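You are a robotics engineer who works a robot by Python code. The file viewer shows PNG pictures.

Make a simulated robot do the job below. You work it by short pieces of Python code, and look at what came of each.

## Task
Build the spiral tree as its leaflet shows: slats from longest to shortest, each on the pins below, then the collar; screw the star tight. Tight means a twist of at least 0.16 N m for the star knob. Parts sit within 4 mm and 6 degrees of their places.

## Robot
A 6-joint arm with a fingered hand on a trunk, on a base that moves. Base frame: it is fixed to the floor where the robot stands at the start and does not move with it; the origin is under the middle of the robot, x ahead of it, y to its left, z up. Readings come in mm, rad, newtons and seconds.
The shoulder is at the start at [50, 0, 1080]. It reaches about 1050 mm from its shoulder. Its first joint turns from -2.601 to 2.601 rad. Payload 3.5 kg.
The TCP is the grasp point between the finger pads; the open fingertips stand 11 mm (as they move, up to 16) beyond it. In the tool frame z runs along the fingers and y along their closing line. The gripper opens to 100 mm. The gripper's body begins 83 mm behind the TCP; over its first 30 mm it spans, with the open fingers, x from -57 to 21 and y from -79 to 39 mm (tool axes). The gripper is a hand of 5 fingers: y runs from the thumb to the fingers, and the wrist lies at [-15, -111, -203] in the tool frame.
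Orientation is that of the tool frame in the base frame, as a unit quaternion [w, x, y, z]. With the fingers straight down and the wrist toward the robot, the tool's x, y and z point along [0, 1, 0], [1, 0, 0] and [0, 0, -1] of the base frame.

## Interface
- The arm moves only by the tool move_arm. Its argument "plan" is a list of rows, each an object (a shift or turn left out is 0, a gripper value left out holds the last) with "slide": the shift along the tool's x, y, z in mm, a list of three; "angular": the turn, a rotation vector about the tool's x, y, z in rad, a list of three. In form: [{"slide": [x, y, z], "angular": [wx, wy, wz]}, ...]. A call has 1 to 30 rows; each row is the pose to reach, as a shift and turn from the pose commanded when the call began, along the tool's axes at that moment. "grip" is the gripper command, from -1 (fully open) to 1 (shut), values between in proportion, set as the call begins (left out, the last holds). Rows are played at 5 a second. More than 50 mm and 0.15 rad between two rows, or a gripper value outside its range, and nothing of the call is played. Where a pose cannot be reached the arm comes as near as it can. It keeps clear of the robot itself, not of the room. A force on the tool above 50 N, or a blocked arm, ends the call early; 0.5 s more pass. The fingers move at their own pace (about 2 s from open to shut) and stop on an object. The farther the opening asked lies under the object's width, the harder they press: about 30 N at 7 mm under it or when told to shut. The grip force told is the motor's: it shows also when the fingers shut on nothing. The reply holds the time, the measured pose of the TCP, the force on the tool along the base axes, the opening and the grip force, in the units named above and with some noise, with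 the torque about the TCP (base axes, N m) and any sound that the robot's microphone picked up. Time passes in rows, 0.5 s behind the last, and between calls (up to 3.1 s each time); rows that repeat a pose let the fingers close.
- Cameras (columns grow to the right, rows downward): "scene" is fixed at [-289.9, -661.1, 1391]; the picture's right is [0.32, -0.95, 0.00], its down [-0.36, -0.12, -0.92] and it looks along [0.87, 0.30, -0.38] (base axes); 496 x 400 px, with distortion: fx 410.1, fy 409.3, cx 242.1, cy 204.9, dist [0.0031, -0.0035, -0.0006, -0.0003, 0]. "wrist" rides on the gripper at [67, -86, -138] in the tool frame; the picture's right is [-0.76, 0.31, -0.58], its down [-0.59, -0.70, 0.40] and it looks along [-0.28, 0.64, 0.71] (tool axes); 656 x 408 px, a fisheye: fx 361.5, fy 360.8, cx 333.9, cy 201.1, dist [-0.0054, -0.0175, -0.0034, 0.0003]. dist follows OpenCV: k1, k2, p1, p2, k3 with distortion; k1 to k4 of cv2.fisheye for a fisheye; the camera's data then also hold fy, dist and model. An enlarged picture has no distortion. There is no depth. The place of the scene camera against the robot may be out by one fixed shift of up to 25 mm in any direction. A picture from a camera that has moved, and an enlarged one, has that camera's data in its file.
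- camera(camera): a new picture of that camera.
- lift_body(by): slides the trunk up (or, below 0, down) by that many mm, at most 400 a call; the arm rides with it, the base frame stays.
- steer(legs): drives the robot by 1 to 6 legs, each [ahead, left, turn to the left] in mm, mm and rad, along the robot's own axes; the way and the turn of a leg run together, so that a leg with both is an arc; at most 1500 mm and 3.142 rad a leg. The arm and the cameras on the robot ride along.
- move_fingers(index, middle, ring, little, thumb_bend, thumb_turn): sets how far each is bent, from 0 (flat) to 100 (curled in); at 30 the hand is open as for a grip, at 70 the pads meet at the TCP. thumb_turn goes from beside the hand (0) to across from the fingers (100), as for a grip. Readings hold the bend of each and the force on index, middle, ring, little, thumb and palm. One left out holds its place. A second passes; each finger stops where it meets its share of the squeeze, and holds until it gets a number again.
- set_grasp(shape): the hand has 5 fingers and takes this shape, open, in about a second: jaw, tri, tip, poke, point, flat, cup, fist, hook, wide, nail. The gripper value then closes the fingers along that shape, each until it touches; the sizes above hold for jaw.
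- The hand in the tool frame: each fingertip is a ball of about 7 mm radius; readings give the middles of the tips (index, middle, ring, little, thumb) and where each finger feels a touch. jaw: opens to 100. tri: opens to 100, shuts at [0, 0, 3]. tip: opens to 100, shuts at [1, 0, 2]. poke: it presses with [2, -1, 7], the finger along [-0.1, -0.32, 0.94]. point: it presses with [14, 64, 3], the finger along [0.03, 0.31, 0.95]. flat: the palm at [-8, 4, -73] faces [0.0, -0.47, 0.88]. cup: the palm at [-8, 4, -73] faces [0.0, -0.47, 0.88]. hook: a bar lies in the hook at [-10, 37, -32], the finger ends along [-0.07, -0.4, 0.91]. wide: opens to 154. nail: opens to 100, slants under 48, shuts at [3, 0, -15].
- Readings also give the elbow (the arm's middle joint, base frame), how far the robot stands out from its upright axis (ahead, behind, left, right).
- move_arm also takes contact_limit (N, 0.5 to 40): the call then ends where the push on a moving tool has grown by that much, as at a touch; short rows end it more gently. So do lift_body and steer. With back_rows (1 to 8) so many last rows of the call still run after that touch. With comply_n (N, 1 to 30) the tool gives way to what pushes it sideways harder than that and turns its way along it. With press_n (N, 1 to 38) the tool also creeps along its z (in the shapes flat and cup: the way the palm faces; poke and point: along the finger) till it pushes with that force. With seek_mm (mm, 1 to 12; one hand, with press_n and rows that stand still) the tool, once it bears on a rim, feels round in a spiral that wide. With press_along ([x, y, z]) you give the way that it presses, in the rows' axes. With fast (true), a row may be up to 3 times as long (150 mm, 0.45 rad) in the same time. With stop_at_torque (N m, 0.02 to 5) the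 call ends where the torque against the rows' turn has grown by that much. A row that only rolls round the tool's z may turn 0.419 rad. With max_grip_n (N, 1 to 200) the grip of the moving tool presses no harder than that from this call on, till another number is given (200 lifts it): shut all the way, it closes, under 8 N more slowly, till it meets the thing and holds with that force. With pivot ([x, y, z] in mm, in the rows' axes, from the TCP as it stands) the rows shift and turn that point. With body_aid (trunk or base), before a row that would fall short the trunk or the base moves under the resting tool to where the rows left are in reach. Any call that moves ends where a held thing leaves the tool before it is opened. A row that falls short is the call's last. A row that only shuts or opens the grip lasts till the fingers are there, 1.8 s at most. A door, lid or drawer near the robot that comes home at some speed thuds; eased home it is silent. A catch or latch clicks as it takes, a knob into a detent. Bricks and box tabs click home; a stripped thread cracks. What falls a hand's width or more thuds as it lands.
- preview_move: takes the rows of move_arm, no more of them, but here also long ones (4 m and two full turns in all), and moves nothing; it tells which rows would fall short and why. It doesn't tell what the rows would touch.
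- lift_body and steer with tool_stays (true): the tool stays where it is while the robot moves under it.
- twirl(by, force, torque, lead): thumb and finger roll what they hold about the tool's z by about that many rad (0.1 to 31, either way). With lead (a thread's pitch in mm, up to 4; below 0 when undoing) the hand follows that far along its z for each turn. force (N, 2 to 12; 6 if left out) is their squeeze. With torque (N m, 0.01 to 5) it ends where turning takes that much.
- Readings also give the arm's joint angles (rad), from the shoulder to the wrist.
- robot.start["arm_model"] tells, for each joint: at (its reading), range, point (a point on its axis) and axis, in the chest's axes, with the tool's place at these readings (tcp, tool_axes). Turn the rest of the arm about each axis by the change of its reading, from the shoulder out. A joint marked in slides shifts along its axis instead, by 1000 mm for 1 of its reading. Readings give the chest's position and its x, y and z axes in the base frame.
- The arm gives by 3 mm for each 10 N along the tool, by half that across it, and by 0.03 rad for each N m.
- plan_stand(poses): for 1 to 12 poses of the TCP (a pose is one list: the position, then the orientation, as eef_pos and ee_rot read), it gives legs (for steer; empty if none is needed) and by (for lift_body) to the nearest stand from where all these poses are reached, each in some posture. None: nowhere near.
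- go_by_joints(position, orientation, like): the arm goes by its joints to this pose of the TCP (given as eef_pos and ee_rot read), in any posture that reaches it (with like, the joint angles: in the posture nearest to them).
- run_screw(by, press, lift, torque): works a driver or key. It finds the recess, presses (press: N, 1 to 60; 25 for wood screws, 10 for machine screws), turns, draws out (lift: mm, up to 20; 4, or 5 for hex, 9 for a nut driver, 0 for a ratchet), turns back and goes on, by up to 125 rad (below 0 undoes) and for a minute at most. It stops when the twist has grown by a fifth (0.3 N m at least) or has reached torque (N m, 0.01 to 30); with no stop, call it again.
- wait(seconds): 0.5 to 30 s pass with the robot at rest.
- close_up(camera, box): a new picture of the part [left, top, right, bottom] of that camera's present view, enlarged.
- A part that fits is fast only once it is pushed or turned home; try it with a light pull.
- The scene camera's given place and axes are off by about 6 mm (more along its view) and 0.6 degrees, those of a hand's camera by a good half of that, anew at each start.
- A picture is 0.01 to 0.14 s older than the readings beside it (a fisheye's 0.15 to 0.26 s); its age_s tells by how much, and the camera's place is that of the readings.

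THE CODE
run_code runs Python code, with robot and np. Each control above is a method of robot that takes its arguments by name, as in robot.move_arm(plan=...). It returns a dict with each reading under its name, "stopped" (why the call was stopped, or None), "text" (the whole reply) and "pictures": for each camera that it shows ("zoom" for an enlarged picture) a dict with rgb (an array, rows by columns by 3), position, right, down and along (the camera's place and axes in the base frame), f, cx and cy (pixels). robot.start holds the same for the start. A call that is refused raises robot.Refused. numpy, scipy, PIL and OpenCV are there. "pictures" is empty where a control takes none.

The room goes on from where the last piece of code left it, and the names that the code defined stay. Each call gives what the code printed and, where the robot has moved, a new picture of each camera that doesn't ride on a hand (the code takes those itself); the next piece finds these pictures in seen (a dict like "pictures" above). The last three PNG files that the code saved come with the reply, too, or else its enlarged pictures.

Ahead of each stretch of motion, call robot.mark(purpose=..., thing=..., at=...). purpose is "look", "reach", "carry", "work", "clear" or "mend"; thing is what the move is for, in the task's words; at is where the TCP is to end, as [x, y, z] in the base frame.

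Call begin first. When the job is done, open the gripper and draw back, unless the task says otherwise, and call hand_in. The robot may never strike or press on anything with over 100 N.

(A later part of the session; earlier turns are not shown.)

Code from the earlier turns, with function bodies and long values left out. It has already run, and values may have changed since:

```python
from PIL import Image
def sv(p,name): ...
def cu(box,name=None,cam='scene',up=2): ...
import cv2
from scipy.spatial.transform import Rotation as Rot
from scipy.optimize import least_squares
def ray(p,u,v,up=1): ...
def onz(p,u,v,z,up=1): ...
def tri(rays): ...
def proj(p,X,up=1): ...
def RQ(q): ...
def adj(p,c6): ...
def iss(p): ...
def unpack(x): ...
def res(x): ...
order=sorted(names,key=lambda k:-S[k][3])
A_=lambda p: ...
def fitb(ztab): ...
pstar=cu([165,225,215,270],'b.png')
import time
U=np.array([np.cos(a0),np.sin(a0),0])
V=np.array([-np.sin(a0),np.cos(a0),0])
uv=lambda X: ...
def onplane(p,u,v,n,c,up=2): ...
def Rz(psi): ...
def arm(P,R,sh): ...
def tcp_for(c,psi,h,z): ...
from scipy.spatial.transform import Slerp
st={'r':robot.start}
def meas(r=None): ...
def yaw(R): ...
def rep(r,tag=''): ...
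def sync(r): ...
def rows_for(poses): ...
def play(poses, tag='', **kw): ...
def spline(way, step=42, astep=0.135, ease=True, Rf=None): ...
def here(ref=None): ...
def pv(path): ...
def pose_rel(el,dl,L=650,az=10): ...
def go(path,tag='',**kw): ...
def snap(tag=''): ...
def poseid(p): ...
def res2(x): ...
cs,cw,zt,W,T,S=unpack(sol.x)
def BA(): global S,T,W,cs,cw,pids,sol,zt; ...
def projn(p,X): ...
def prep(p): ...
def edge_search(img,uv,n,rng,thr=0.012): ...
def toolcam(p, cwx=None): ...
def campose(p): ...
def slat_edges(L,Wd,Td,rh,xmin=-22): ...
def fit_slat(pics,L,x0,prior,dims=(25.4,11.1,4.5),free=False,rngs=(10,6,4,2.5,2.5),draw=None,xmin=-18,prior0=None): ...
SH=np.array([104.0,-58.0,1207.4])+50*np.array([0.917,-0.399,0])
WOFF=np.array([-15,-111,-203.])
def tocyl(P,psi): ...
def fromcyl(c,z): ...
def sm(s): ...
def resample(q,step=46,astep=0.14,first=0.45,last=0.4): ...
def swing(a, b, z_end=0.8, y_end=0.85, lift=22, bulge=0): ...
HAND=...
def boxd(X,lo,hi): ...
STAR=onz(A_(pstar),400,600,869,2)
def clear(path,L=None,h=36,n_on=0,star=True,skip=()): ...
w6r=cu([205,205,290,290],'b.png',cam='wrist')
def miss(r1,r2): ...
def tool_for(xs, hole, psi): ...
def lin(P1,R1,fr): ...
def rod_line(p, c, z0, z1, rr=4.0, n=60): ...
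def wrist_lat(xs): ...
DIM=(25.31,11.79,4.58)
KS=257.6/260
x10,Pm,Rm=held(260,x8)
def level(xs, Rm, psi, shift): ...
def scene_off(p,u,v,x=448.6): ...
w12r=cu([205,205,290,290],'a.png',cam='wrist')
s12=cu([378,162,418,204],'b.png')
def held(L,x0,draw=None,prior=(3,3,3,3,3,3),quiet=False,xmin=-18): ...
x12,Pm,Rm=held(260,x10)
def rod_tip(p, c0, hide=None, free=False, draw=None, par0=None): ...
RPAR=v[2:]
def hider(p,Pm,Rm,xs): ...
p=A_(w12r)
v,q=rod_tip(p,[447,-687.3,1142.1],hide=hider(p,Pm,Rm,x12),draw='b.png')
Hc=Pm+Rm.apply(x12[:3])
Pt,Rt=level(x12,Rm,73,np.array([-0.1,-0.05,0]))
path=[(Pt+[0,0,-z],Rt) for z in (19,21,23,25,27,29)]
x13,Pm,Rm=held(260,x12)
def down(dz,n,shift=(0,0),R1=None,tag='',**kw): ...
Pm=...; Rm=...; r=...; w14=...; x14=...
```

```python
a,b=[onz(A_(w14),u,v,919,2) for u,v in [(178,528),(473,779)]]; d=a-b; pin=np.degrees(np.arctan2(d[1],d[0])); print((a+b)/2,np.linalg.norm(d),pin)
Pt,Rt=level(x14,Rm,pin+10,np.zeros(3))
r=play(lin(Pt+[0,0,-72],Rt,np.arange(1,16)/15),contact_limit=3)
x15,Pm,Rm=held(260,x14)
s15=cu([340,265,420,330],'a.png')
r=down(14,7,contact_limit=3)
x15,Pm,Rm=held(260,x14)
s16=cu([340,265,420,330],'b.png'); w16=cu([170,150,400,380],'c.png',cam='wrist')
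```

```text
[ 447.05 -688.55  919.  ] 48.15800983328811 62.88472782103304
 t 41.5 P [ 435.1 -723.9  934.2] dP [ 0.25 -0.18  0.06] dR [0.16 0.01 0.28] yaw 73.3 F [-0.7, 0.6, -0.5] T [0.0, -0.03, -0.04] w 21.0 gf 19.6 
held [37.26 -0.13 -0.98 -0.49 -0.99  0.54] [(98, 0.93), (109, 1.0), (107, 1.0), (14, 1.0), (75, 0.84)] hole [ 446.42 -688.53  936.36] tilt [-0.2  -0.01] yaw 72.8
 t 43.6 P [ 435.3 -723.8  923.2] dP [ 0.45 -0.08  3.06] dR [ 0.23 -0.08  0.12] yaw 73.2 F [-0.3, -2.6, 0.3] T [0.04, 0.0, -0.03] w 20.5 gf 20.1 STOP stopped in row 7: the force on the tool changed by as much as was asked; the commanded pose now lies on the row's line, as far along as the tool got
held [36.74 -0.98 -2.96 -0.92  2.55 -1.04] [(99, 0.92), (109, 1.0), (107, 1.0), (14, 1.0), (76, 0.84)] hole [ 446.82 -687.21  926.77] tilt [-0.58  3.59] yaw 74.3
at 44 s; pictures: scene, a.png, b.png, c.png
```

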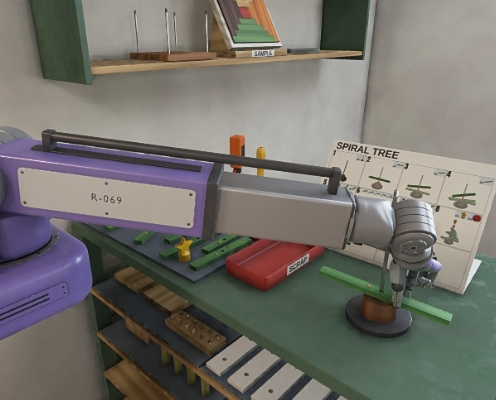

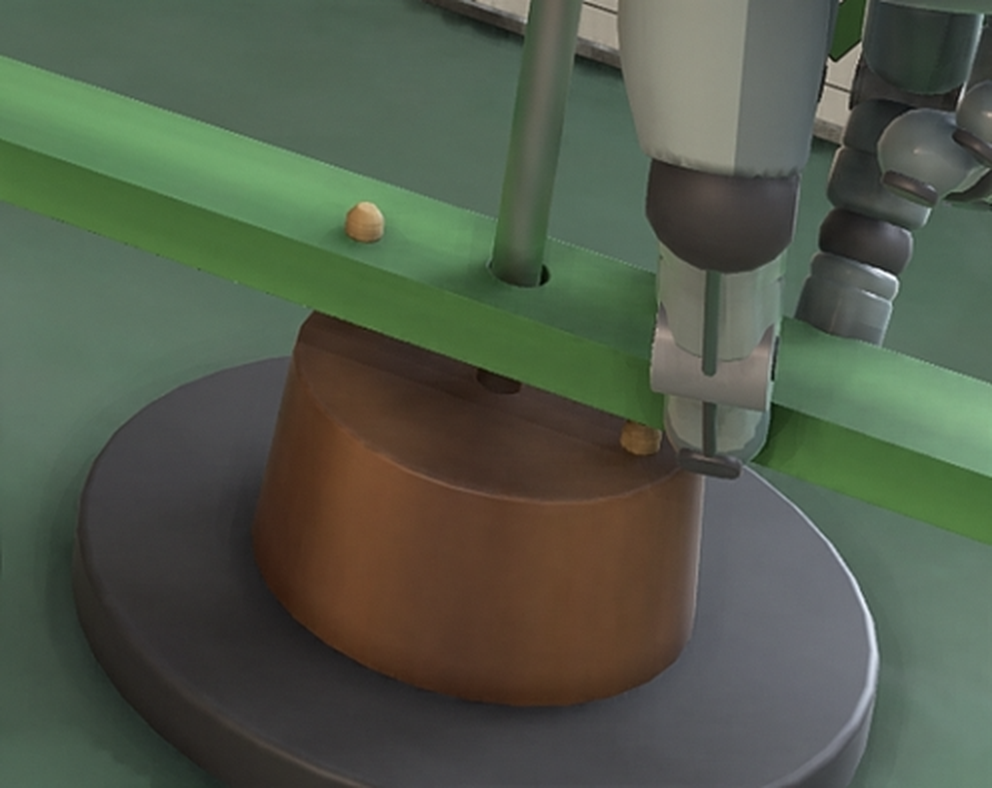

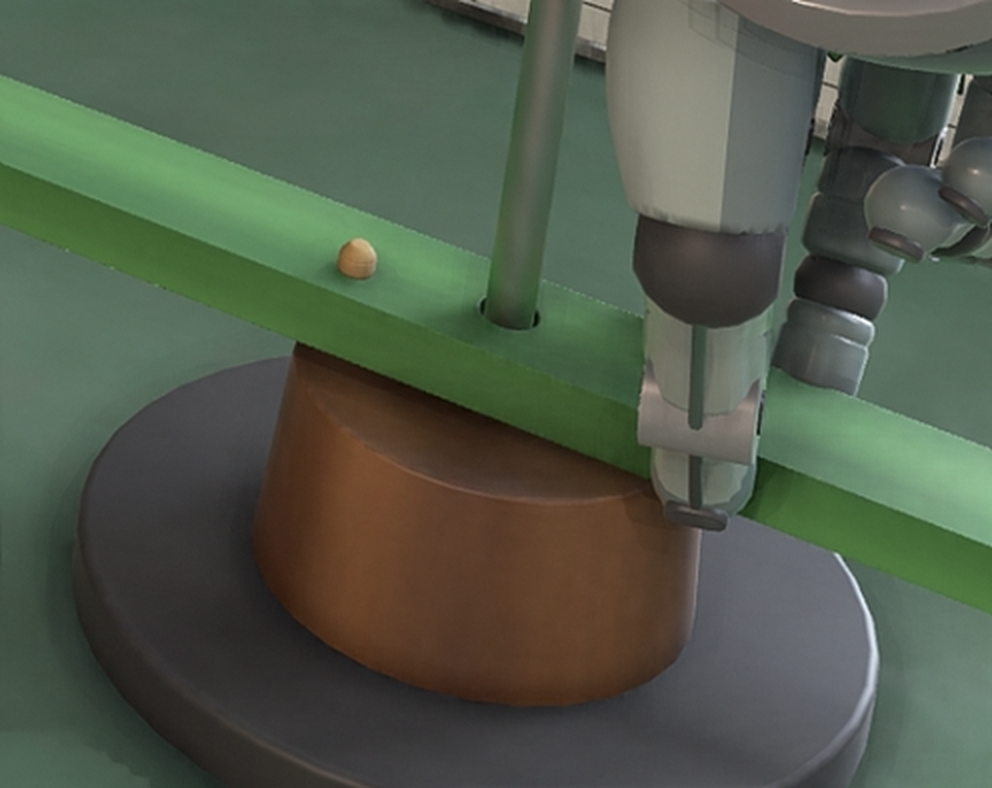

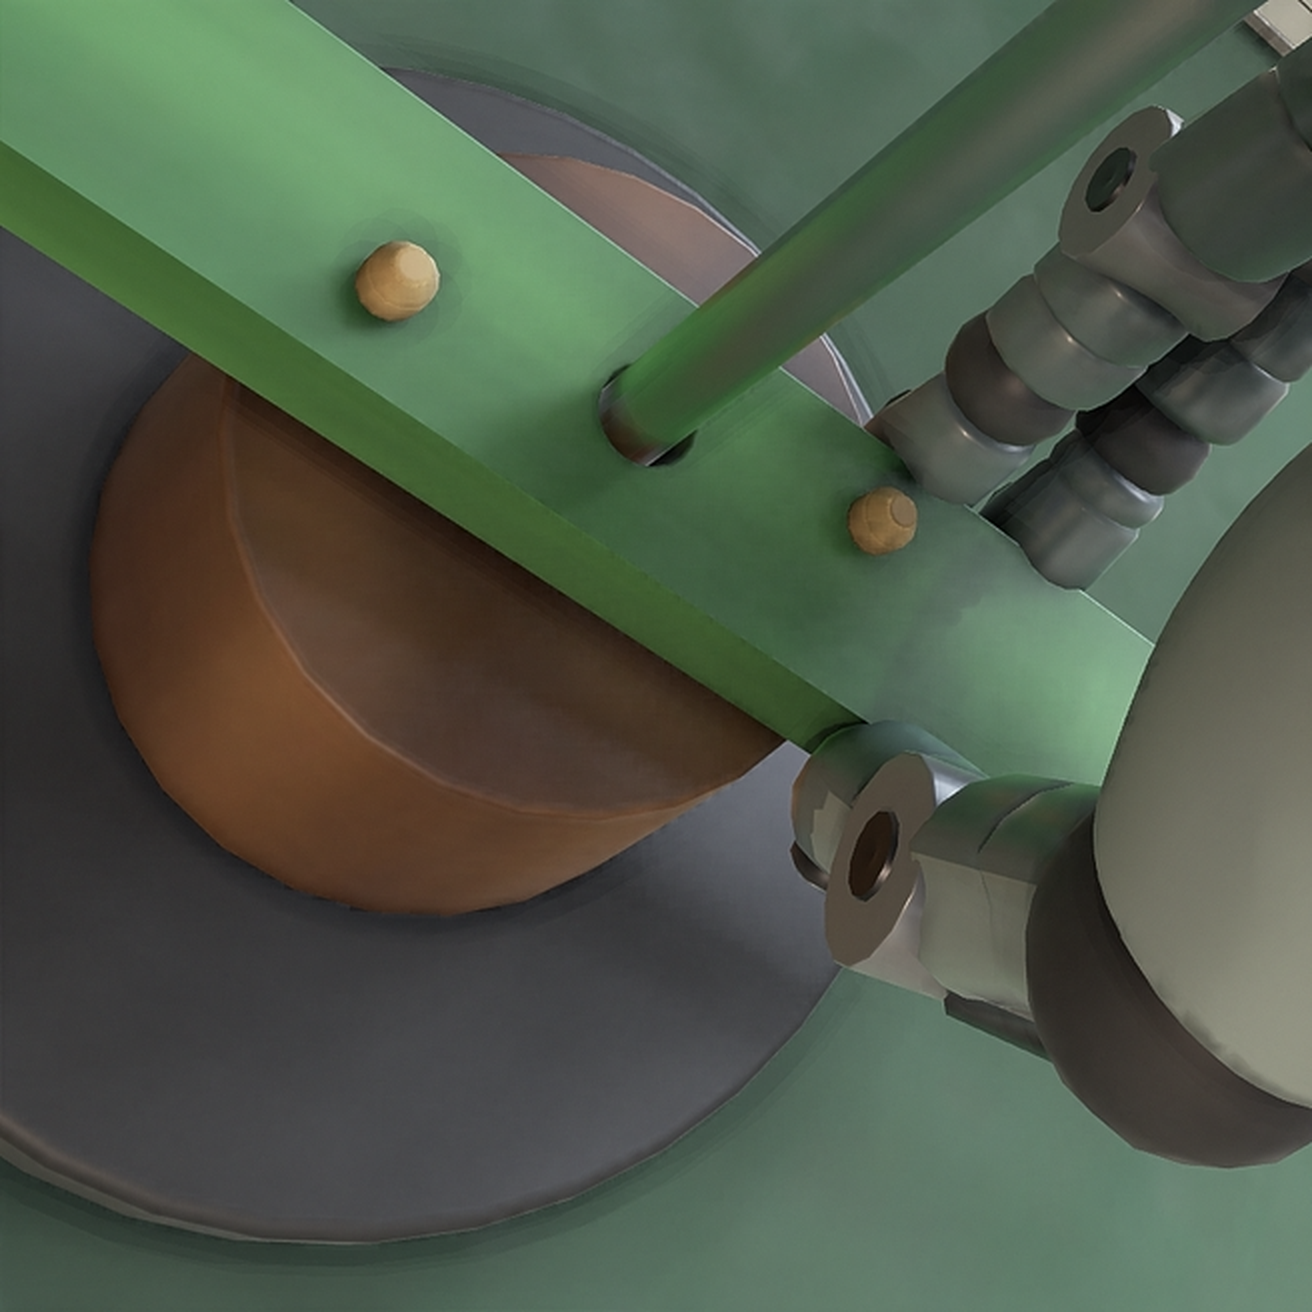

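```python
robot.mark(purpose='clear',thing='longest slat',at=(st['P']+[0,0,25]).tolist())
r=play([(st['P']+[0,0,1.0],st['R'])],grip=0.26)
x17,Pm,Rm=held(260,x15)
s17=cu([340,265,420,330],'b.png'); w17=cu([170,150,400,380],'c.png',cam='wrist')
```

```text
t 45.3 P [ 435.4 -722.7  924.5] dP [0.1 1.1 0.3] dR [ 0.   -0.    0.16] yaw 73.3 F [-0.5, 0.5, 0.7] T [-0.06, -0.02, 0.01] w 38.0 gf 0.0 
held [36.54 -0.34  0.39 -0.62 -1.2  -0.22] [(101, 0.96), (108, 1.0), (107, 1.0), (14, 1.0), (85, 0.74)] hole [ 448.85 -687.48  925.63] tilt [-0.31 -0.17] yaw 73.5
at 45 s; pictures: scene, b.png, c.png
```

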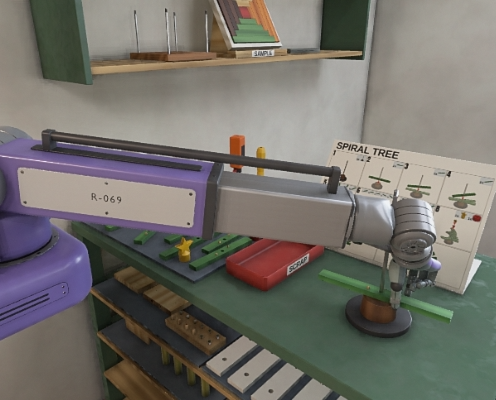

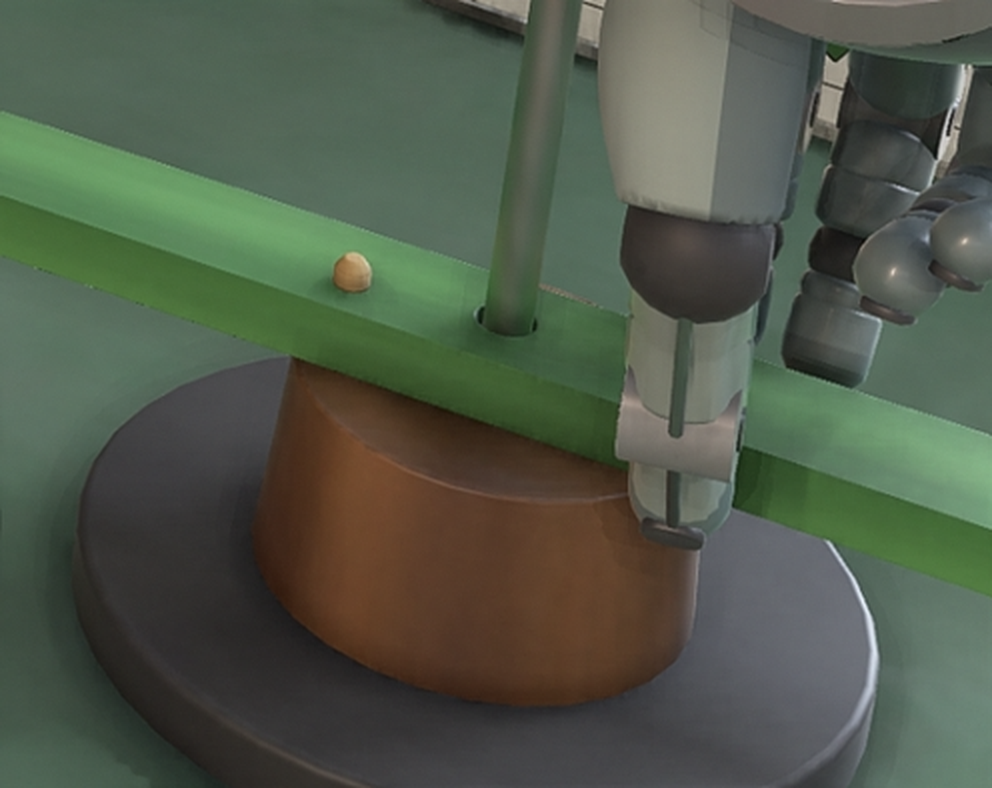

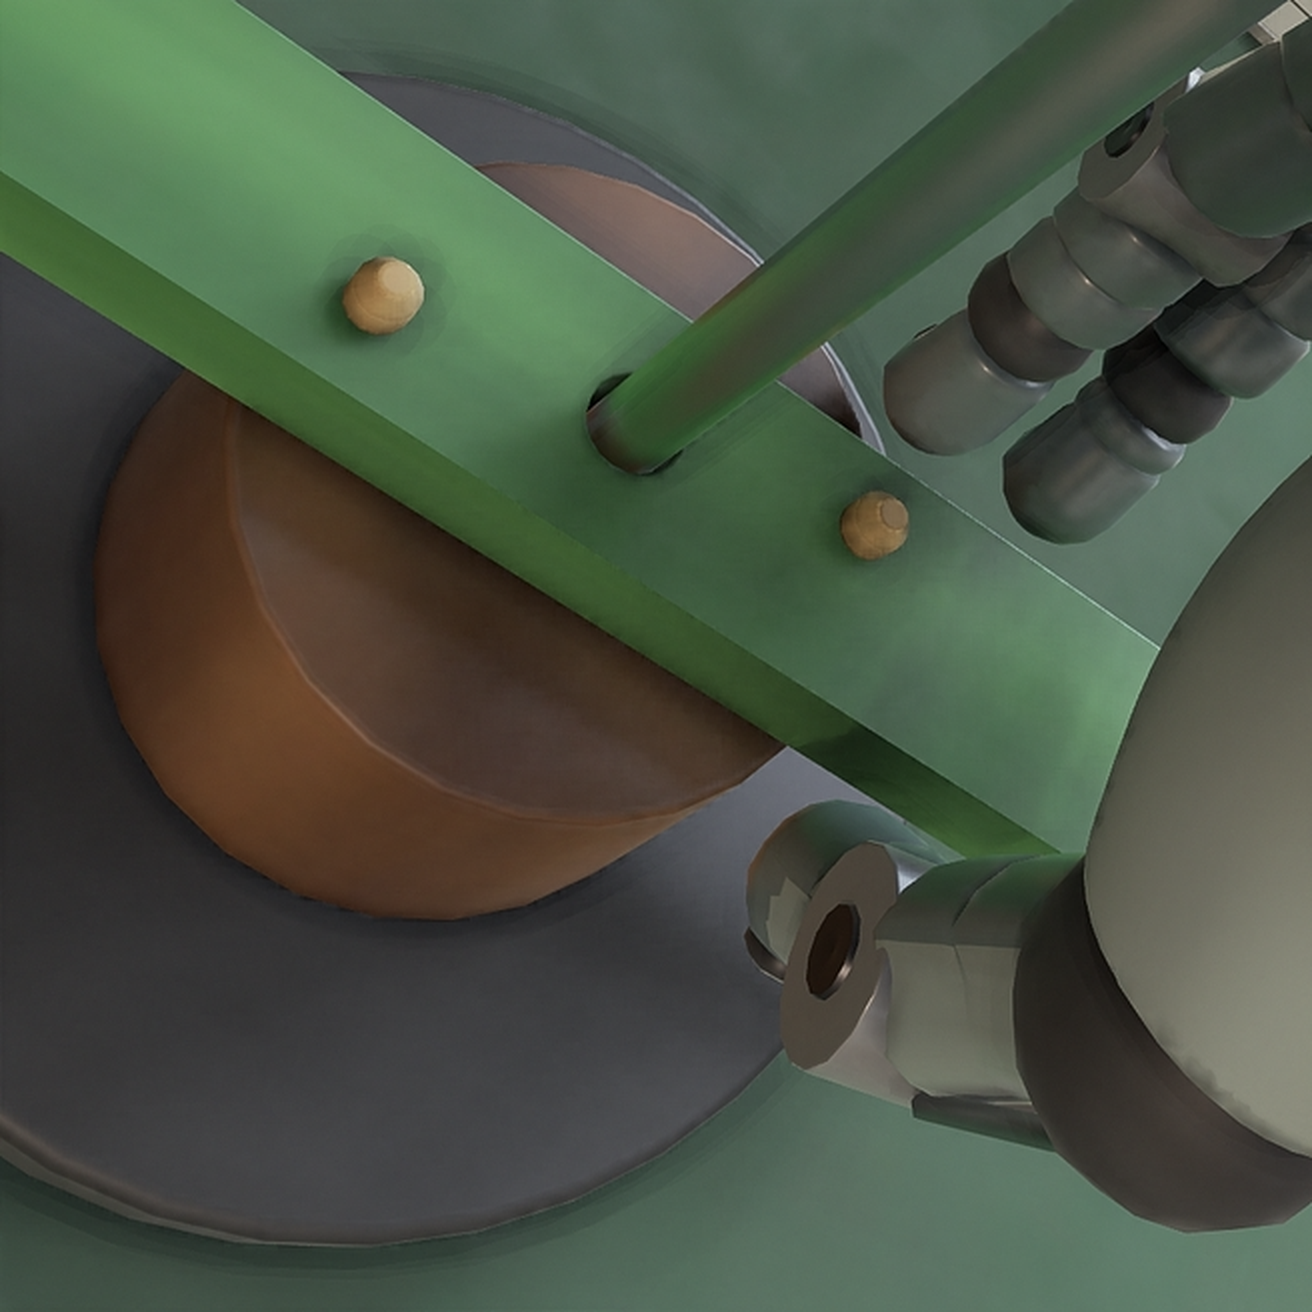

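```python
from scipy.optimize import minimize
from scipy.special import comb
ROD=np.array([447.3,-687.8,1142.1]); ZS0=925.6; TH=11.9
placed=[(73.4,260.0)]
SLEN={k:260-11.875*i for i,k in enumerate(order)}
# star direction from its two side tips
o1,d1=ray(A_(pstar),250,381,2); o2,d2=ray(A_(pstar),521,275,2)
for z in (905,910,915): a=o1+d1*(z-o1[2])/d1[2]; b=o2+d2*(z-o2[2])/d2[2]; print(z,(a+b)/2,np.linalg.norm(b-a),np.degrees(np.arctan2(*(b-a)[1::-1])))
print('star top',tri([ray(A_(pstar),380,218,2),(np.array([*STAR[:2],0]),np.array([0,0,1.]))]))
STARA=-22.; flags={'star':True}
def spheres(L=None,h=36,opened=False):
    sp=HAND.copy()
    if L:
        sp[:3,1]*=0.75
        sp=np.vstack([sp,[[h+x,y,6,7] for x in np.linspace(-L/2+5,L/2-5,int(L/14)+1) for y in (-6.5,6.5)]])
    return sp
def bx(X,lo,hi): return np.linalg.norm(np.maximum(0,np.maximum(np.array(lo)-X,X-np.array(hi))),axis=-1)
def evalq(q,sp):
    c,s=np.cos(np.radians(q[:,3]))[:,None],np.sin(np.radians(q[:,3]))[:,None]
    f=lambda p: np.stack([q[:,0:1]+c*p[:,0]+s*p[:,1],q[:,1:2]+s*p[:,0]-c*p[:,1],q[:,2:3]-p[:,2]+0*c],-1)
    X=f(sp); Wc=f(WOFF[None])[:,0]; d=Wc-SH; Lw=np.linalg.norm(d,axis=1); dd=d/Lw[:,None]
    X=np.concatenate([X,Wc[:,None]-dd[:,None]*np.array([60,120,180,240])[None,:,None]],1); r_=np.r_[sp[:,3],[55,60,70,75]]
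    Xu=np.stack([X@U,X@V,X[...,2]],-1); D_=X[...,:2]-ROD[:2]
    o={'rod':np.hypot(np.linalg.norm(D_,axis=-1),np.maximum(0,X[...,2]-ROD[2]))-4,'shelf':bx(Xu,[495,230,1288],[2000,600,2000]),'wall':465-Xu[...,1],'driver':bx(Xu,[940,40,0],[1060,245,1100]),
       'leaf':np.minimum(bx(Xu,[870,-600,0],[1100,-135,960]),bx(Xu,[920,-600,0],[1100,-135,1140])),'tray':bx(Xu,[590,-255,0],[845,-85,910]),'mat':X[...,2]-887}
    if flags['star']:
        e=np.array([np.cos(np.radians(STARA)),np.sin(np.radians(STARA))]); E=X[...,:2]-STAR[:2]
        o['star']=bx(np.stack([E@e,E@[-e[1],e[0]],X[...,2]],-1),[-25,-13,0],[25,13,932])
    dt=[]
    for i,(a,Li) in enumerate(placed):
        e=np.array([np.cos(np.radians(a)),np.sin(np.radians(a))]); dt.append(bx(np.stack([D_@e,D_@[-e[1],e[0]],X[...,2]],-1),[-Li/2,-13,ZS0+TH*(i-1)],[Li/2,13,ZS0+TH*i]))
    o['tree']=np.min(dt,0)
    o={k:(v-r_).min(1) for k,v in o.items()}
    el=np.degrees(np.arcsin(dd[:,2])); dl=q[:,3]-90-np.degrees(np.arctan2(d[:,1],d[:,0]))
    pit=np.degrees(np.arccos(0.6023*np.cos(np.radians(el))*np.cos(np.radians(dl))-0.7983*np.sin(np.radians(el))))
    o['in']=Lw-484; o['out']=812-Lw; o['pitch']=114.5-pit; o['cam']=np.maximum(71-dl,(2.5-el)*3)
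    return o
MARG={'rod':20,'shelf':40,'wall':30,'driver':40,'leaf':35,'tray':25,'mat':22,'star':20,'tree':15,'in':12,'out':10,'pitch':4,'cam':5}
def plan(a,b,sp,up0=14,tan_end=None,back=0,verbose=True):
    a=np.array(a,float); b=np.array(b,float); a1=a+[-back*np.cos(np.radians(a[3])),-back*np.sin(np.radians(a[3])),up0,0]
    t0=(a1-a)/np.linalg.norm(a1-a); t=np.linspace(0,1,56); Bm=np.stack([comb(5,i)*t**i*(1-t)**(5-i) for i in range(6)],1)
    sc=np.array([1,1,1,46/8.0]); oa=evalq(np.array([a1,b]),sp)
    def curve(v,Bm=Bm):
        P4=b+(np.array(tan_end)*(15+abs(v[9])) if tan_end is not None else v[10:14]/sc)
        return Bm@np.array([a1,a1+t0*(25+abs(v[8])),a1+(b-a1)*0.33+v[:4]/sc,a1+(b-a1)*0.67+v[4:8]/sc,P4,b])
    def cost(v,det=False):
        q=curve(v); dq=np.diff(q,axis=0)*sc; dp=np.linalg.norm(dq[:,:3],axis=1); ln=((dp**4+dq[:,3]**4)**0.25).sum()+0.3*dp.sum()
        tn=dq/np.linalg.norm(dq,axis=1)[:,None]; cv=((np.diff(tn,axis=0)**2).sum(1)/np.linalg.norm(dq[1:],axis=1)).sum()
        s=np.r_[0,np.cumsum(dp)]; o=evalq(q,sp); pen=0; w={}
        for k,m in MARG.items():
            if k in o:
                need=np.minimum(m,np.minimum(oa[k][0]-0.5+0.25*s,oa[k][1]-0.5+0.25*(s[-1]-s))); e=np.maximum(0,need-o[k]); pen+=(e**2).sum()*(3 if k in('pitch','cam') else 1); w[k]=(round(float(o[k].min())),round(float(e.max()),1))
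        return (ln,cv,w) if det else ln+1500*cv+1.5*pen
    best=None; rad=(a[:2]+b[:2])/2-SH[:2]; rad/=np.linalg.norm(rad)
    for rb,zb in [(0,40),(-150,30),(0,250),(80,80)]:
        v=np.zeros(14); v[:2]=v[4:6]=rad*rb; v[2]=v[6]=zb; v[8]=v[9]=30; v[10:14]=(a1-b)*sc*0.15
        so=minimize(cost,v,method='L-BFGS-B',options={'maxiter':70,'eps':0.05})
        if best is None or so.fun<best.fun: best=so
    ln,cv,w=cost(best.x,True); bad={k:v for k,v in w.items() if v[1]>4}
    if verbose: print('plan cost %.0f len %.0f'%(best.fun,ln),{k:v[0] for k,v in w.items() if v[0]<45},'BAD' if bad else '',bad or '')
    if bad: raise Exception('plan')
    t=np.linspace(0,1,500); q=curve(best.x,np.stack([comb(5,i)*t**i*(1-t)**(5-i) for i in range(6)],1))
    return np.vstack([np.linspace(a,a1,20)[:-1],q])
def timed(q,head=(0.3,0.65),tail=(0.6,0.3,0.1,0.02),step=46,astep=0.14):
    ds=np.maximum(np.linalg.norm(np.diff(q[:,:3],axis=0),axis=1)/step,np.abs(np.radians(np.diff(q[:,3])))/astep)
    s=np.r_[0,np.cumsum(ds)]+np.arange(len(q))*1e-9
    wt=np.r_[head,np.ones(max(0,int(np.ceil(s[-1]-sum(head)-sum(tail))))),tail]; ss=np.cumsum(wt)/wt.sum()*s[-1]
    out=np.array([np.interp(ss,s,q[:,j]) for j in range(4)]).T
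    return [(o[:3],Rz(o[3])) for o in out]
def untilt(path,n=4):
    # fade the present tilt out over the first rows
    D=st['R']*Rz(yaw(st['R'])).inv(); rv=D.as_rotvec()
    return [(P,Rot.from_rotvec(rv*max(0,1-max(0,i-1)/n))*R) for i,(P,R) in enumerate(path)]
hs={k:min(36.,SLEN[k]/2-16) for k in order}
def pregrasp(k,psi): return [*tcp_for(S[k],psi,hs[k],906),psi]
t0_=time.time(); q=plan(here(),pregrasp('M',157.6),spheres(),up0=14,back=3,tan_end=[0,0,1,0]); path=untilt(timed(q)); print(time.time()-t0_,len(path))
for P,R in path: print(P,round(yaw(R)))
print(pv(path)['text'][:200])
```

```text
905 [ 541.47 -203.7   905.  ] 48.302937494859265 -28.135790011307733
910 [ 533.02 -208.2   910.  ] 47.81350502462879 -28.135790011307723
915 [ 524.58 -212.71  915.  ] 47.32407255439832 -28.135790011307716
star top (array([ 526.32, -211.35,  931.45]), [np.float64(0.3052285460783502), np.float64(0.305228546078159)])
plan cost 1441 len 1152 {'rod': 12, 'mat': 6, 'tree': 6, 'in': 12, 'pitch': 26, 'cam': 5} BAD {'rod': (12, 8.1)}
Traceback (most recent call last):
  File "code38", line 76, in <module>
    t0_=time.time(); q=plan(here(),pregrasp('M',157.6),spheres(),up0=14,back=3,tan_end=[0,0,1,0]); path=untilt(timed(q)); print(time.time()-t0_,len(path))
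                       ~~~~^^^^^^^^^^^^^^^^^^^^^^^^^^^^^^^^^^^^^^^^^^^^^^^^^^^^^^^^^^^^^^^^^^^^^^
  File "code38", line 61, in plan
    if bad: raise Exception('plan')
            ^^^^^^^^^^^^^^^^^^^^^^^
Exception: plan
at 45 s; pictures: none, as the robot has not moved
```

```python
from scipy.interpolate import BSpline
STARA=-28.
def bmat(t,n=8):
    kn=np.r_[0,0,0,0,0.14,0.32,0.55,0.8,1,1,1,1]; return BSpline(kn,np.eye(8),3)(t)
def plan(a,b,sp,up0=14,tan_end=None,back=0,verbose=True,strict=True):
    a=np.array(a,float); b=np.array(b,float); a1=a+[-back*np.cos(np.radians(a[3])),-back*np.sin(np.radians(a[3])),up0,0]
    t0=(a1-a)/np.linalg.norm(a1-a); Bm=bmat(np.linspace(0,1,64))
    sc=np.array([1,1,1,46/8.0]); oa=evalq(np.array([a1,b]),sp); fr=np.array([0.1,0.3,0.55,0.8])
    def curve(v,Bm=Bm):
        P6=b+(np.array(tan_end)*(14+abs(v[17])) if tan_end is not None else v[18:22]/sc)
        return Bm@np.vstack([a1,a1+t0*(8+abs(v[16])),a1+(b-a1)*fr[:,None]+v[:16].reshape(4,4)/sc,P6,b])
    def cost(v,det=False):
        q=curve(v); dq=np.diff(q,axis=0)*sc; dp=np.linalg.norm(dq[:,:3],axis=1); ln=((dp**4+dq[:,3]**4)**0.25).sum()+0.3*dp.sum()+0.15*np.abs(dq[:,3]).sum()
        nn=np.linalg.norm(dq,axis=1); tn=dq/nn[:,None]; cv=((np.diff(tn,axis=0)**2).sum(1)/(nn[1:]+nn[:-1])*2).sum()
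        s=np.r_[0,np.cumsum(dp)]; o=evalq(q,sp); pen=0; w={}
        for k,m in MARG.items():
            if k in o:
                need=np.minimum(m,np.minimum(oa[k][0]-0.5+0.15*s,oa[k][1]-0.5+0.25*(s[-1]-s))); e=np.maximum(0,need-o[k]); pen+=(e**2).sum()*(3 if k in('pitch','cam') else 1); w[k]=(round(float(o[k].min())),round(float(e.max()),1))
        return (ln,cv,w) if det else ln+1000*cv+2.5*pen
    best=None; ra=a[:2]-SH[:2]; ra/=np.linalg.norm(ra); rm=(a[:2]+b[:2])/2-SH[:2]; rm/=np.linalg.norm(rm)
    d0=(b-a1)
    G=[np.array([[0,0,30,0],[*(rm*30),50,0],[*(rm*40),60,0],[*(rm*30),50,0]]),
       np.array([[*(-ra*110-d0[:2]*0.1),35,-d0[3]*0.1*sc[3]],[*(-ra*110-d0[:2]*0.15),50,-d0[3]*0.25*sc[3]],[0,0,60,-d0[3]*0.2*sc[3]],[0,0,50,0]]),
       np.array([[*(-d0[:2]*0.1),max(30,1190-a[2]),-d0[3]*0.1*sc[3]],[*(-d0[:2]*0.1),max(50,1230-a[2]),-d0[3]*0.2*sc[3]],[0,0,200,0],[0,0,90,0]])]
    for g in G:
        v=np.zeros(22); v[:16]=g.ravel(); v[16]=v[17]=10; v[18:22]=(a1-b)*sc*0.06
        so=minimize(cost,v,method='BFGS',options={'maxiter':120,'eps':0.02,'gtol':0.01,'hess_inv0':np.eye(22)*20})
        if best is None or so.fun<best.fun: best=so
    ln,cv,w=cost(best.x,True); bad={k:v for k,v in w.items() if v[1]>4}
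    if verbose: print('plan cost %.0f len %.0f'%(best.fun,ln),{k:v[0] for k,v in w.items() if v[0]<45},'BAD' if bad else '',bad or '')
    if bad and strict: raise Exception('plan')
    q=curve(best.x,bmat(np.linspace(0,1,500)))
    return np.vstack([np.linspace(a,a1,20)[:-1],q])
def timed(q,head=(0.3,0.65),tail=(0.6,0.3,0.1,0.02),step=46,astep=0.14):
    dq=np.diff(q,axis=0); dp=np.linalg.norm(dq[:,:3],axis=1); tn=dq[:,:3]/np.maximum(dp,1e-6)[:,None]
    turn=np.r_[0,np.linalg.norm(np.diff(tn,axis=0),axis=1)]*(dp>0.05)
    ds=np.maximum(np.maximum(dp/step,np.abs(np.radians(dq[:,3]))/astep),turn/0.55)
    s=np.r_[0,np.cumsum(ds)]+np.arange(len(q))*1e-9
    wt=np.r_[head,np.ones(max(0,int(np.ceil(s[-1]-sum(head)-sum(tail))))),tail]; ss=np.cumsum(wt)/wt.sum()*s[-1]
    out=np.array([np.interp(ss,s,q[:,j]) for j in range(4)]).T
    return [(o[:3],Rz(o[3])) for o in out]
t0_=time.time(); q=plan(here(),pregrasp('M',157.6),spheres(),up0=14,back=3,tan_end=[0,0,1,0],strict=False); path=untilt(timed(q)); print(time.time()-t0_,len(path))
for P,R in path: print(P,round(yaw(R)))
print(pv(path)['text'][:200])
```

```text
plan cost 1054 len 989 {'rod': 18, 'tray': 25, 'mat': 6, 'tree': 6, 'in': 18, 'pitch': 27, 'cam': 8}  
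31.230069160461426 23
[ 434.5  -726.44  937.07] 73
[ 432.76 -727.8   944.96] 73
[ 418.99 -727.63  961.92] 75
[ 389.02 -715.27  983.27] 79
[ 378.28 -699.7   991.91] 83
[ 376.87 -667.68  999.47] 88
[ 388.4  -625.56 1002.66] 94
[ 405.64 -585.22 1002.19] 99
[ 425.79 -546.37  999.14] 105
[ 448.66 -509.38  993.38] 110
[ 473.63 -474.26  985.71] 116
[ 498.71 -439.08  978.03] 122
[ 523.79 -403.9   970.3 ] 127
[ 548.84 -368.77  962.29] 133
[ 573.83 -333.72  953.76] 139
[ 598.72 -298.81  944.4 ] 145
[ 623.41 -264.18  933.58] 150
[ 647.43 -230.5   919.05] 156
[ 655.31 -219.45  909.32] 157
[ 655.86 -218.68  907.17] 158
[ 655.93 -218.58  906.32] 158
[ 655.94 -218.57  906.05] 158
[ 655.94 -218.56  906.  ] 158
every row is in reach
fingertips at the last pose, as now bent (base frame): [[659.0, -192.0, 899.0], [675.0, -198.0, 899.0], [672.0, -244.0, 944.0], [681.0, -246.0, 953.0], [646.0, -244.0, 900.0]]
at 45 s; pictures: scene
```

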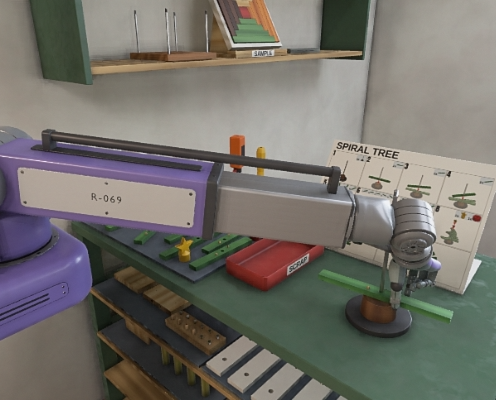

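```python
NAME={k:'slat %d of 17 (%d mm)'%(i+1,round(SLEN[k])) for i,k in enumerate(order)}
def sheet(pics,name,H=440):
    ims=[Image.fromarray(np.asarray(p['rgb'] if isinstance(p,dict) else p).astype('uint8')) for p in pics]; ims=[im.resize((round(im.width*H/im.height),H),Image.LANCZOS) for im in ims]
    o=Image.new('RGB',(sum(im.width for im in ims),H)); x=0
    for im in ims: o.paste(im,(x,0)); x+=im.width
    o.save(name)
def look_lying(k,psi):
    pz=cu([170,150,400,380],cam='wrist'); pw=cu([30,40,340,330],cam='wrist'); Pm,Rm=campose(pz)
    x0=np.r_[Rm.inv().apply(np.array([*S[k][:2],881.5])-Pm),np.degrees((Rm.inv()*Rz(psi)).as_rotvec())]; best=None
    for dy in (0,-1.5,1.5,-3,3):
        x,q=fit_slat([toolcam(pw),toolcam(pz)],SLEN[k]*KS,x0+[0,dy,0,0,0,0],[3,3,1.5,0.2,0.2,2],dims=DIM,rngs=(14,8,4,2.5,2.5),prior0=x0); sc=sum(n*f for n,f in q.values())
        if best is None or sc>best[0]: best=(sc,x,q)
        if len(q)==5 and min(f for n,f in q.values())>0.8 and q[4][0]>70: break
    sc,x,q=best; print('lying',x[:6],'vs',x0[:3],list(q.values()))
    return x[:6],q,pw
k='M'; psi=157.6
robot.mark(purpose='reach',thing=NAME[k],at=[*path[-1][0][:2],882.])
r=go(path)
xl,q,pw=look_lying(k,psi); sheet([pw,snap()],'a.png')
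```

```text
t 51.0 P [ 656.6 -218.9  902.9] dP [ 0.66 -0.34 -3.1 ] dR [-0.54  0.22 -0.09] yaw 157.5 F [-0.1, -0.2, -0.1] T [-0.01, -0.01, -0.02] w 38.0 gf 0.1 
lying [37.96 -2.94 20.98 -0.64 -0.01 -0.23] vs [37.43 -0.55 23.5 ] [(111, 1.0), (102, 1.0), (101, 1.0), (14, 1.0), (96, 1.0)]
at 51 s; pictures: scene, a.png
```

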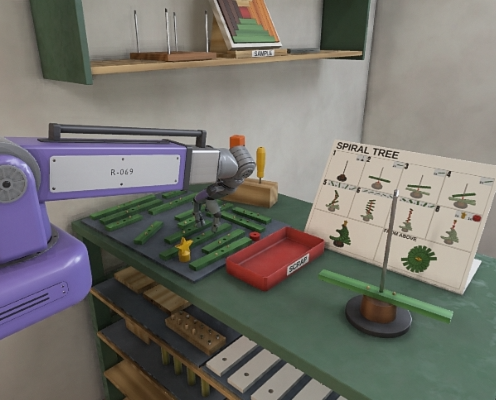

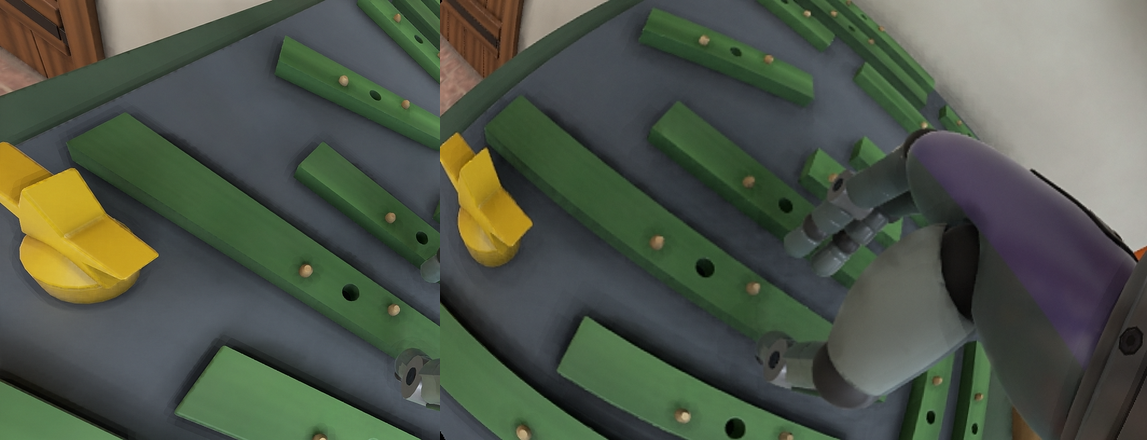

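```python
def grasp(k,xl,force=200):
    R1=st['R']*Rot.from_rotvec(np.radians(xl[3:6])); P1=st['P']+st['R'].apply(xl[:3])-R1.apply([hs[k]+0.5,-0.4,0.0])
    P0=st['P'].copy(); sl=Slerp([0,1],Rot.concatenate([st['R'],R1]))
    rows=[(np.r_[P0[:2]+(P1-P0)[:2]*fh,P0[2]+(P1-P0)[2]*fz],sl(fh)) for fh,fz in [(0.8,0.3),(1,0.62),(1,0.86),(1,1)]]
    r=play(rows,'down')
    r=play([(st['P'],st['R'])],'grip',grip=1,max_grip_n=force); print(r['finger forces'],r.get('touch'))
    return r
r=grasp(k,xl)
xh,Pm,Rm=held(SLEN[k],[hs[k]+0.5,-0.4,0,0,0,0])
```

```text
down t 52.2 P [ 653.8 -219.4  883.5] dP [ 0.12  0.82 -1.53] dR [-0.48  0.23  0.16] yaw 158.0 F [-0.5, -0.7, 0.4] T [-0.01, -0.02, -0.05] w 38.0 gf 0.1 
grip t 53.5 P [ 653.6 -219.5  883.3] dP [-0.08  0.72 -1.73] dR [-0.48  0.23  0.16] yaw 158.0 F [0.3, -0.4, 1.0] T [0.01, -0.03, -0.03] w 19.9 gf 29.5 
[11.2, 12.9, 0.1, 0.0, 24.1, 0.0] [[8.3, 13.5, 3.9], [-6.9, 12.7, 4.1], None, None, [-0.4, -13.1, 3.2]]
held [36.86  0.16  0.85  0.12  0.07  0.14] [(103, 1.0), (106, 1.0), (100, 0.96), (14, 1.0), (96, 0.99)] hole [ 620.92 -206.29  881.99] tilt [-0.13  0.13] yaw 157.8
at 54 s; pictures: scene, 180_zoom.png, 181_zoom.png
```

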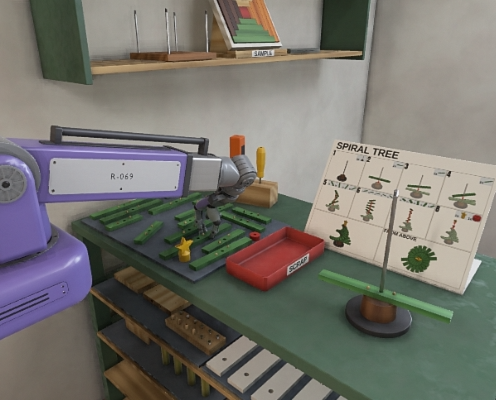

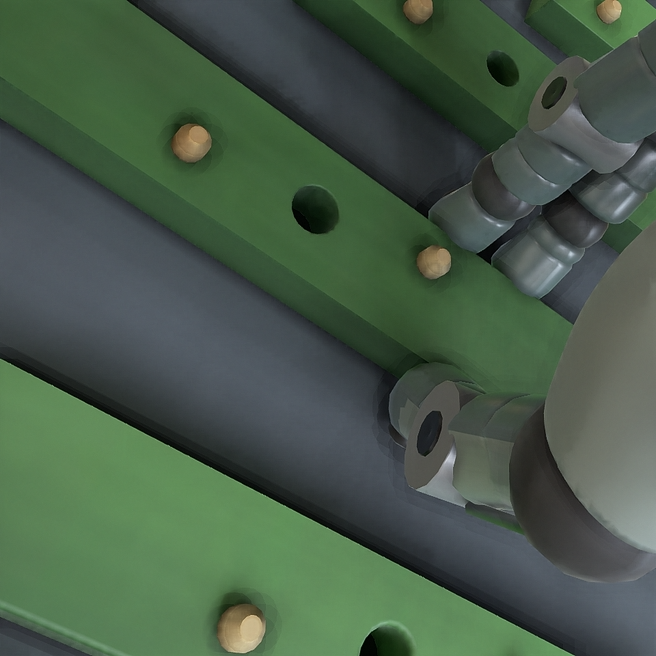

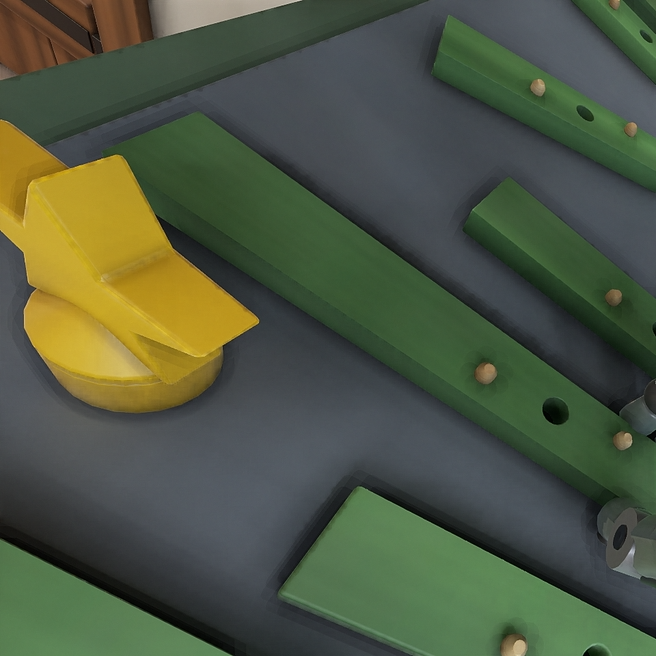

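```python
def hover_pose(k,psi): return [*tcp_for(ROD,psi,hs[k]+0.9,1187.5),psi]
def carry(k,psi_h):
    a=here(); b=hover_pose(k,psi_h)
    q=plan(a,b,spheres(SLEN[k],hs[k]+0.5),up0=22); path=untilt(timed(q,tail=(0.7,0.42,0.2,0.07,0.015)))
    robot.mark(purpose='carry',thing=NAME[k],at=[b[0],b[1],ZS0+TH*len(placed)])
    return go(path,'carry')
def aim(k,x0,show='a.png'):
    xs,Pm,Rm=held(SLEN[k],x0)
    # the height of the hand: mean of the two noisy readings
    dz=(st['r']['eef_pos'][2]-Pm[2])/2
    Hc=Pm+Rm.apply(xs[:3]); p0=robot.camera(camera='wrist')['pictures']['wrist']; c=projn(A_(p0),[Hc[0],Hc[1],ROD[2]-6])[0]
    pr=cu([int(c[0]-42),int(c[1]-42),int(c[0]+43),int(c[1]+43)],cam='wrist'); p=A_(pr)
    v,q=rod_tip(p,[Hc[0],Hc[1],ROD[2]-dz],hide=hider(p,Pm,Rm,xs),draw='t.png')
    off=Hc-[v[0],v[1],ROD[2]-dz]; print('rod',v[:2],q,'dz %.1f'%dz,'hole-rod',off)
    ps=cu([378,157,418,199]); pq=A_(ps); tip=scene_off(s12,465,522,448.6)
    im=np.asarray(ps['rgb']).astype('uint8').copy(); Rs=Rm*Rot.from_rotvec(np.radians(xs[3:6]))
    an=np.linspace(0,2*np.pi,60); ring=tip+off+Rs.apply(np.stack([4.58*np.cos(an),4.58*np.sin(an),0*an],1))
    im=cv2.resize(im,None,fx=2,fy=2,interpolation=cv2.INTER_CUBIC)
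    for u,v_ in (projn(pq,ring)+0.5)*2-0.5: cv2.circle(im,(int(round(u)),int(round(v_))),1,(255,0,0),-1)
    cc=(projn(pq,tip+off)[0]+0.5)*2; x0_,y0_=int(max(0,cc[0]-220)),int(max(0,cc[1]-110))
    sheet([np.asarray(Image.open('t.png')),im[y0_:y0_+440,x0_:x0_+440]],show); import os; os.remove('t.png')
    return xs,Pm,Rm,off,q
r=carry(k,80)
xs,Pm,Rm,off,q=aim(k,xh+[0,0,1,0,-1.5,0])
```

```text
plan cost 994 len 982 {'rod': 20, 'mat': 7, 'star': 11, 'in': 33, 'pitch': 27, 'cam': 5}  
carry t 55.8 P [ 642.4 -335.1 1013.4] dP [ 201.51  389.04 -174.1 ] dR [ 0.08 -0.09 37.99] yaw 118.0 F [-0.3, -0.1, -0.2] T [0.0, 0.01, 0.01] w 1.4 gf 0.1 STOP stopped in row 10: the held thing left the tool; the commanded pose is now the measured one
held [38.04 -2.44 -7.    1.18  4.17  1.9 ] [(39, 0.59), (47, 0.96), (41, 0.59), (11, 0.91), (58, 0.71)] hole [ 624.19 -302.89 1020.95] tilt [1.26 4.42] yaw 116.2
rod [ 619.19 -307.89] [(0, 0), (0, 0), (0, 0), (0, 0)] dz -0.2 hole-rod [   5.      5.   -121.33]
Traceback (most recent call last):
  File "code42", line 24, in <module>
    xs,Pm,Rm,off,q=aim(k,xh+[0,0,1,0,-1.5,0])
                   ~~~^^^^^^^^^^^^^^^^^^^^^^^
  File "code42", line 21, in aim
    sheet([np.asarray(Image.open('t.png')),im[y0_:y0_+440,x0_:x0_+440]],show); import os; os.remove('t.png')
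    ~~~~~^^^^^^^^^^^^^^^^^^^^^^^^^^^^^^^^^^^^^^^^^^^^^^^^^^^^^^^^^^^^^^^^^^^^
  File "code40", line 3, in sheet
    ims=[Image.fromarray(np.asarray(p['rgb'] if isinstance(p,dict) else p).astype('uint8')) for p in pics]; ims=[im.resize((round(im.width*H/im.height),H),Image.LANCZOS) for im in ims]
                                                                                                                                  ~~~~~~~~~~^~~~~~~~~~
ZeroDivisionError: division by zero
at 56 s; pictures: scene, t.png
```

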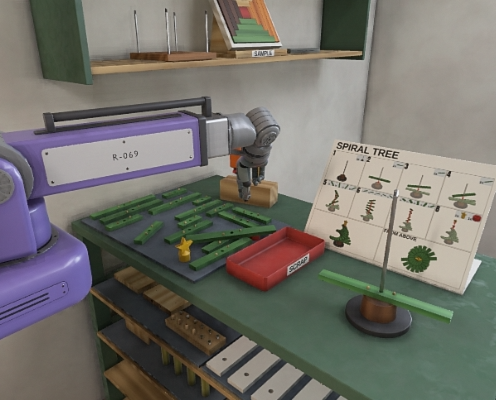

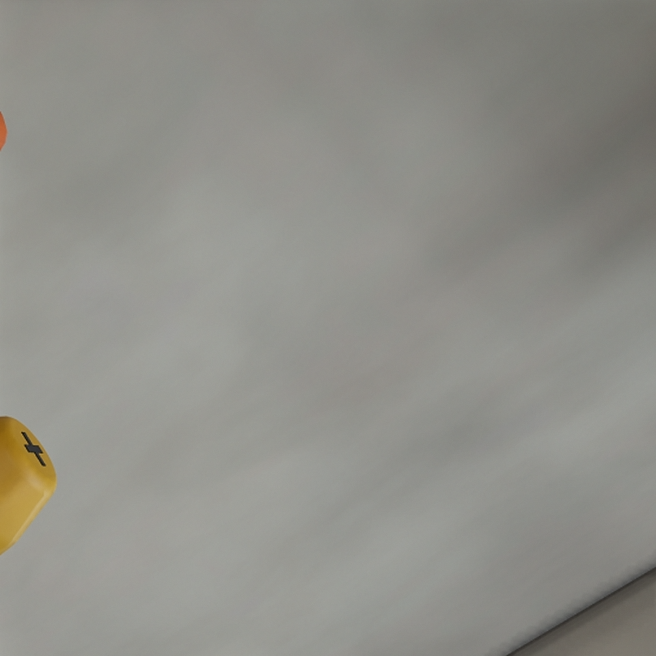

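```python
print(st['r']['text'])
sa=cu([165,195,290,280],'a.png'); wa=snap(); sv(wa,'b.png')
```

```text
clock: 55.8
eef_pos: [642.4, -335.1, 1013.4]
ee_rot: [0.0, 0.515, 0.857, 0.001]
ft_force: [-0.3, -0.1, -0.2]
ft_torque: [0.0, 0.01, 0.01]
width: 1.4
grip_force: 0.1
shape: tri
bend: [66.0, 69.0, 94.0, 96.0, 70.0, 100.0]
finger forces: [0.1, 0.0, 0.0, 0.0, 0.0, 0.0]
fingertips: [[8.0, 12.4, 2.8], [-9.6, 8.0, 3.8], [-23.9, -16.7, -40.4], [-32.8, -15.5, -48.7], [-0.3, -5.3, 3.1]]
joint angles: [0.267, 1.588, 0.0, 0.037, 0.606, -1.349, -1.232]
elbow: [471.5, -340.6, 1213.6]
joints allow a turn about the tool's z of: [0.175, -1.222]
trunk travel left (down, up): [-703.0, 7.0]
robot x, y, heading: [102.2, -57.7, -0.407]
stands out: [668.0, 341.0, 315.0, 310.0]
chest position: [105.1, -59.0, 1206.0]
chest axes: [[0.9169, -0.3992, -0.0009], [0.3992, 0.9169, -0.0011], [0.0013, 0.0006, 1.0]]
stopped in row 10: the held thing left the tool; the commanded pose is now the measured one
at 56 s; pictures: a.png, b.png
```

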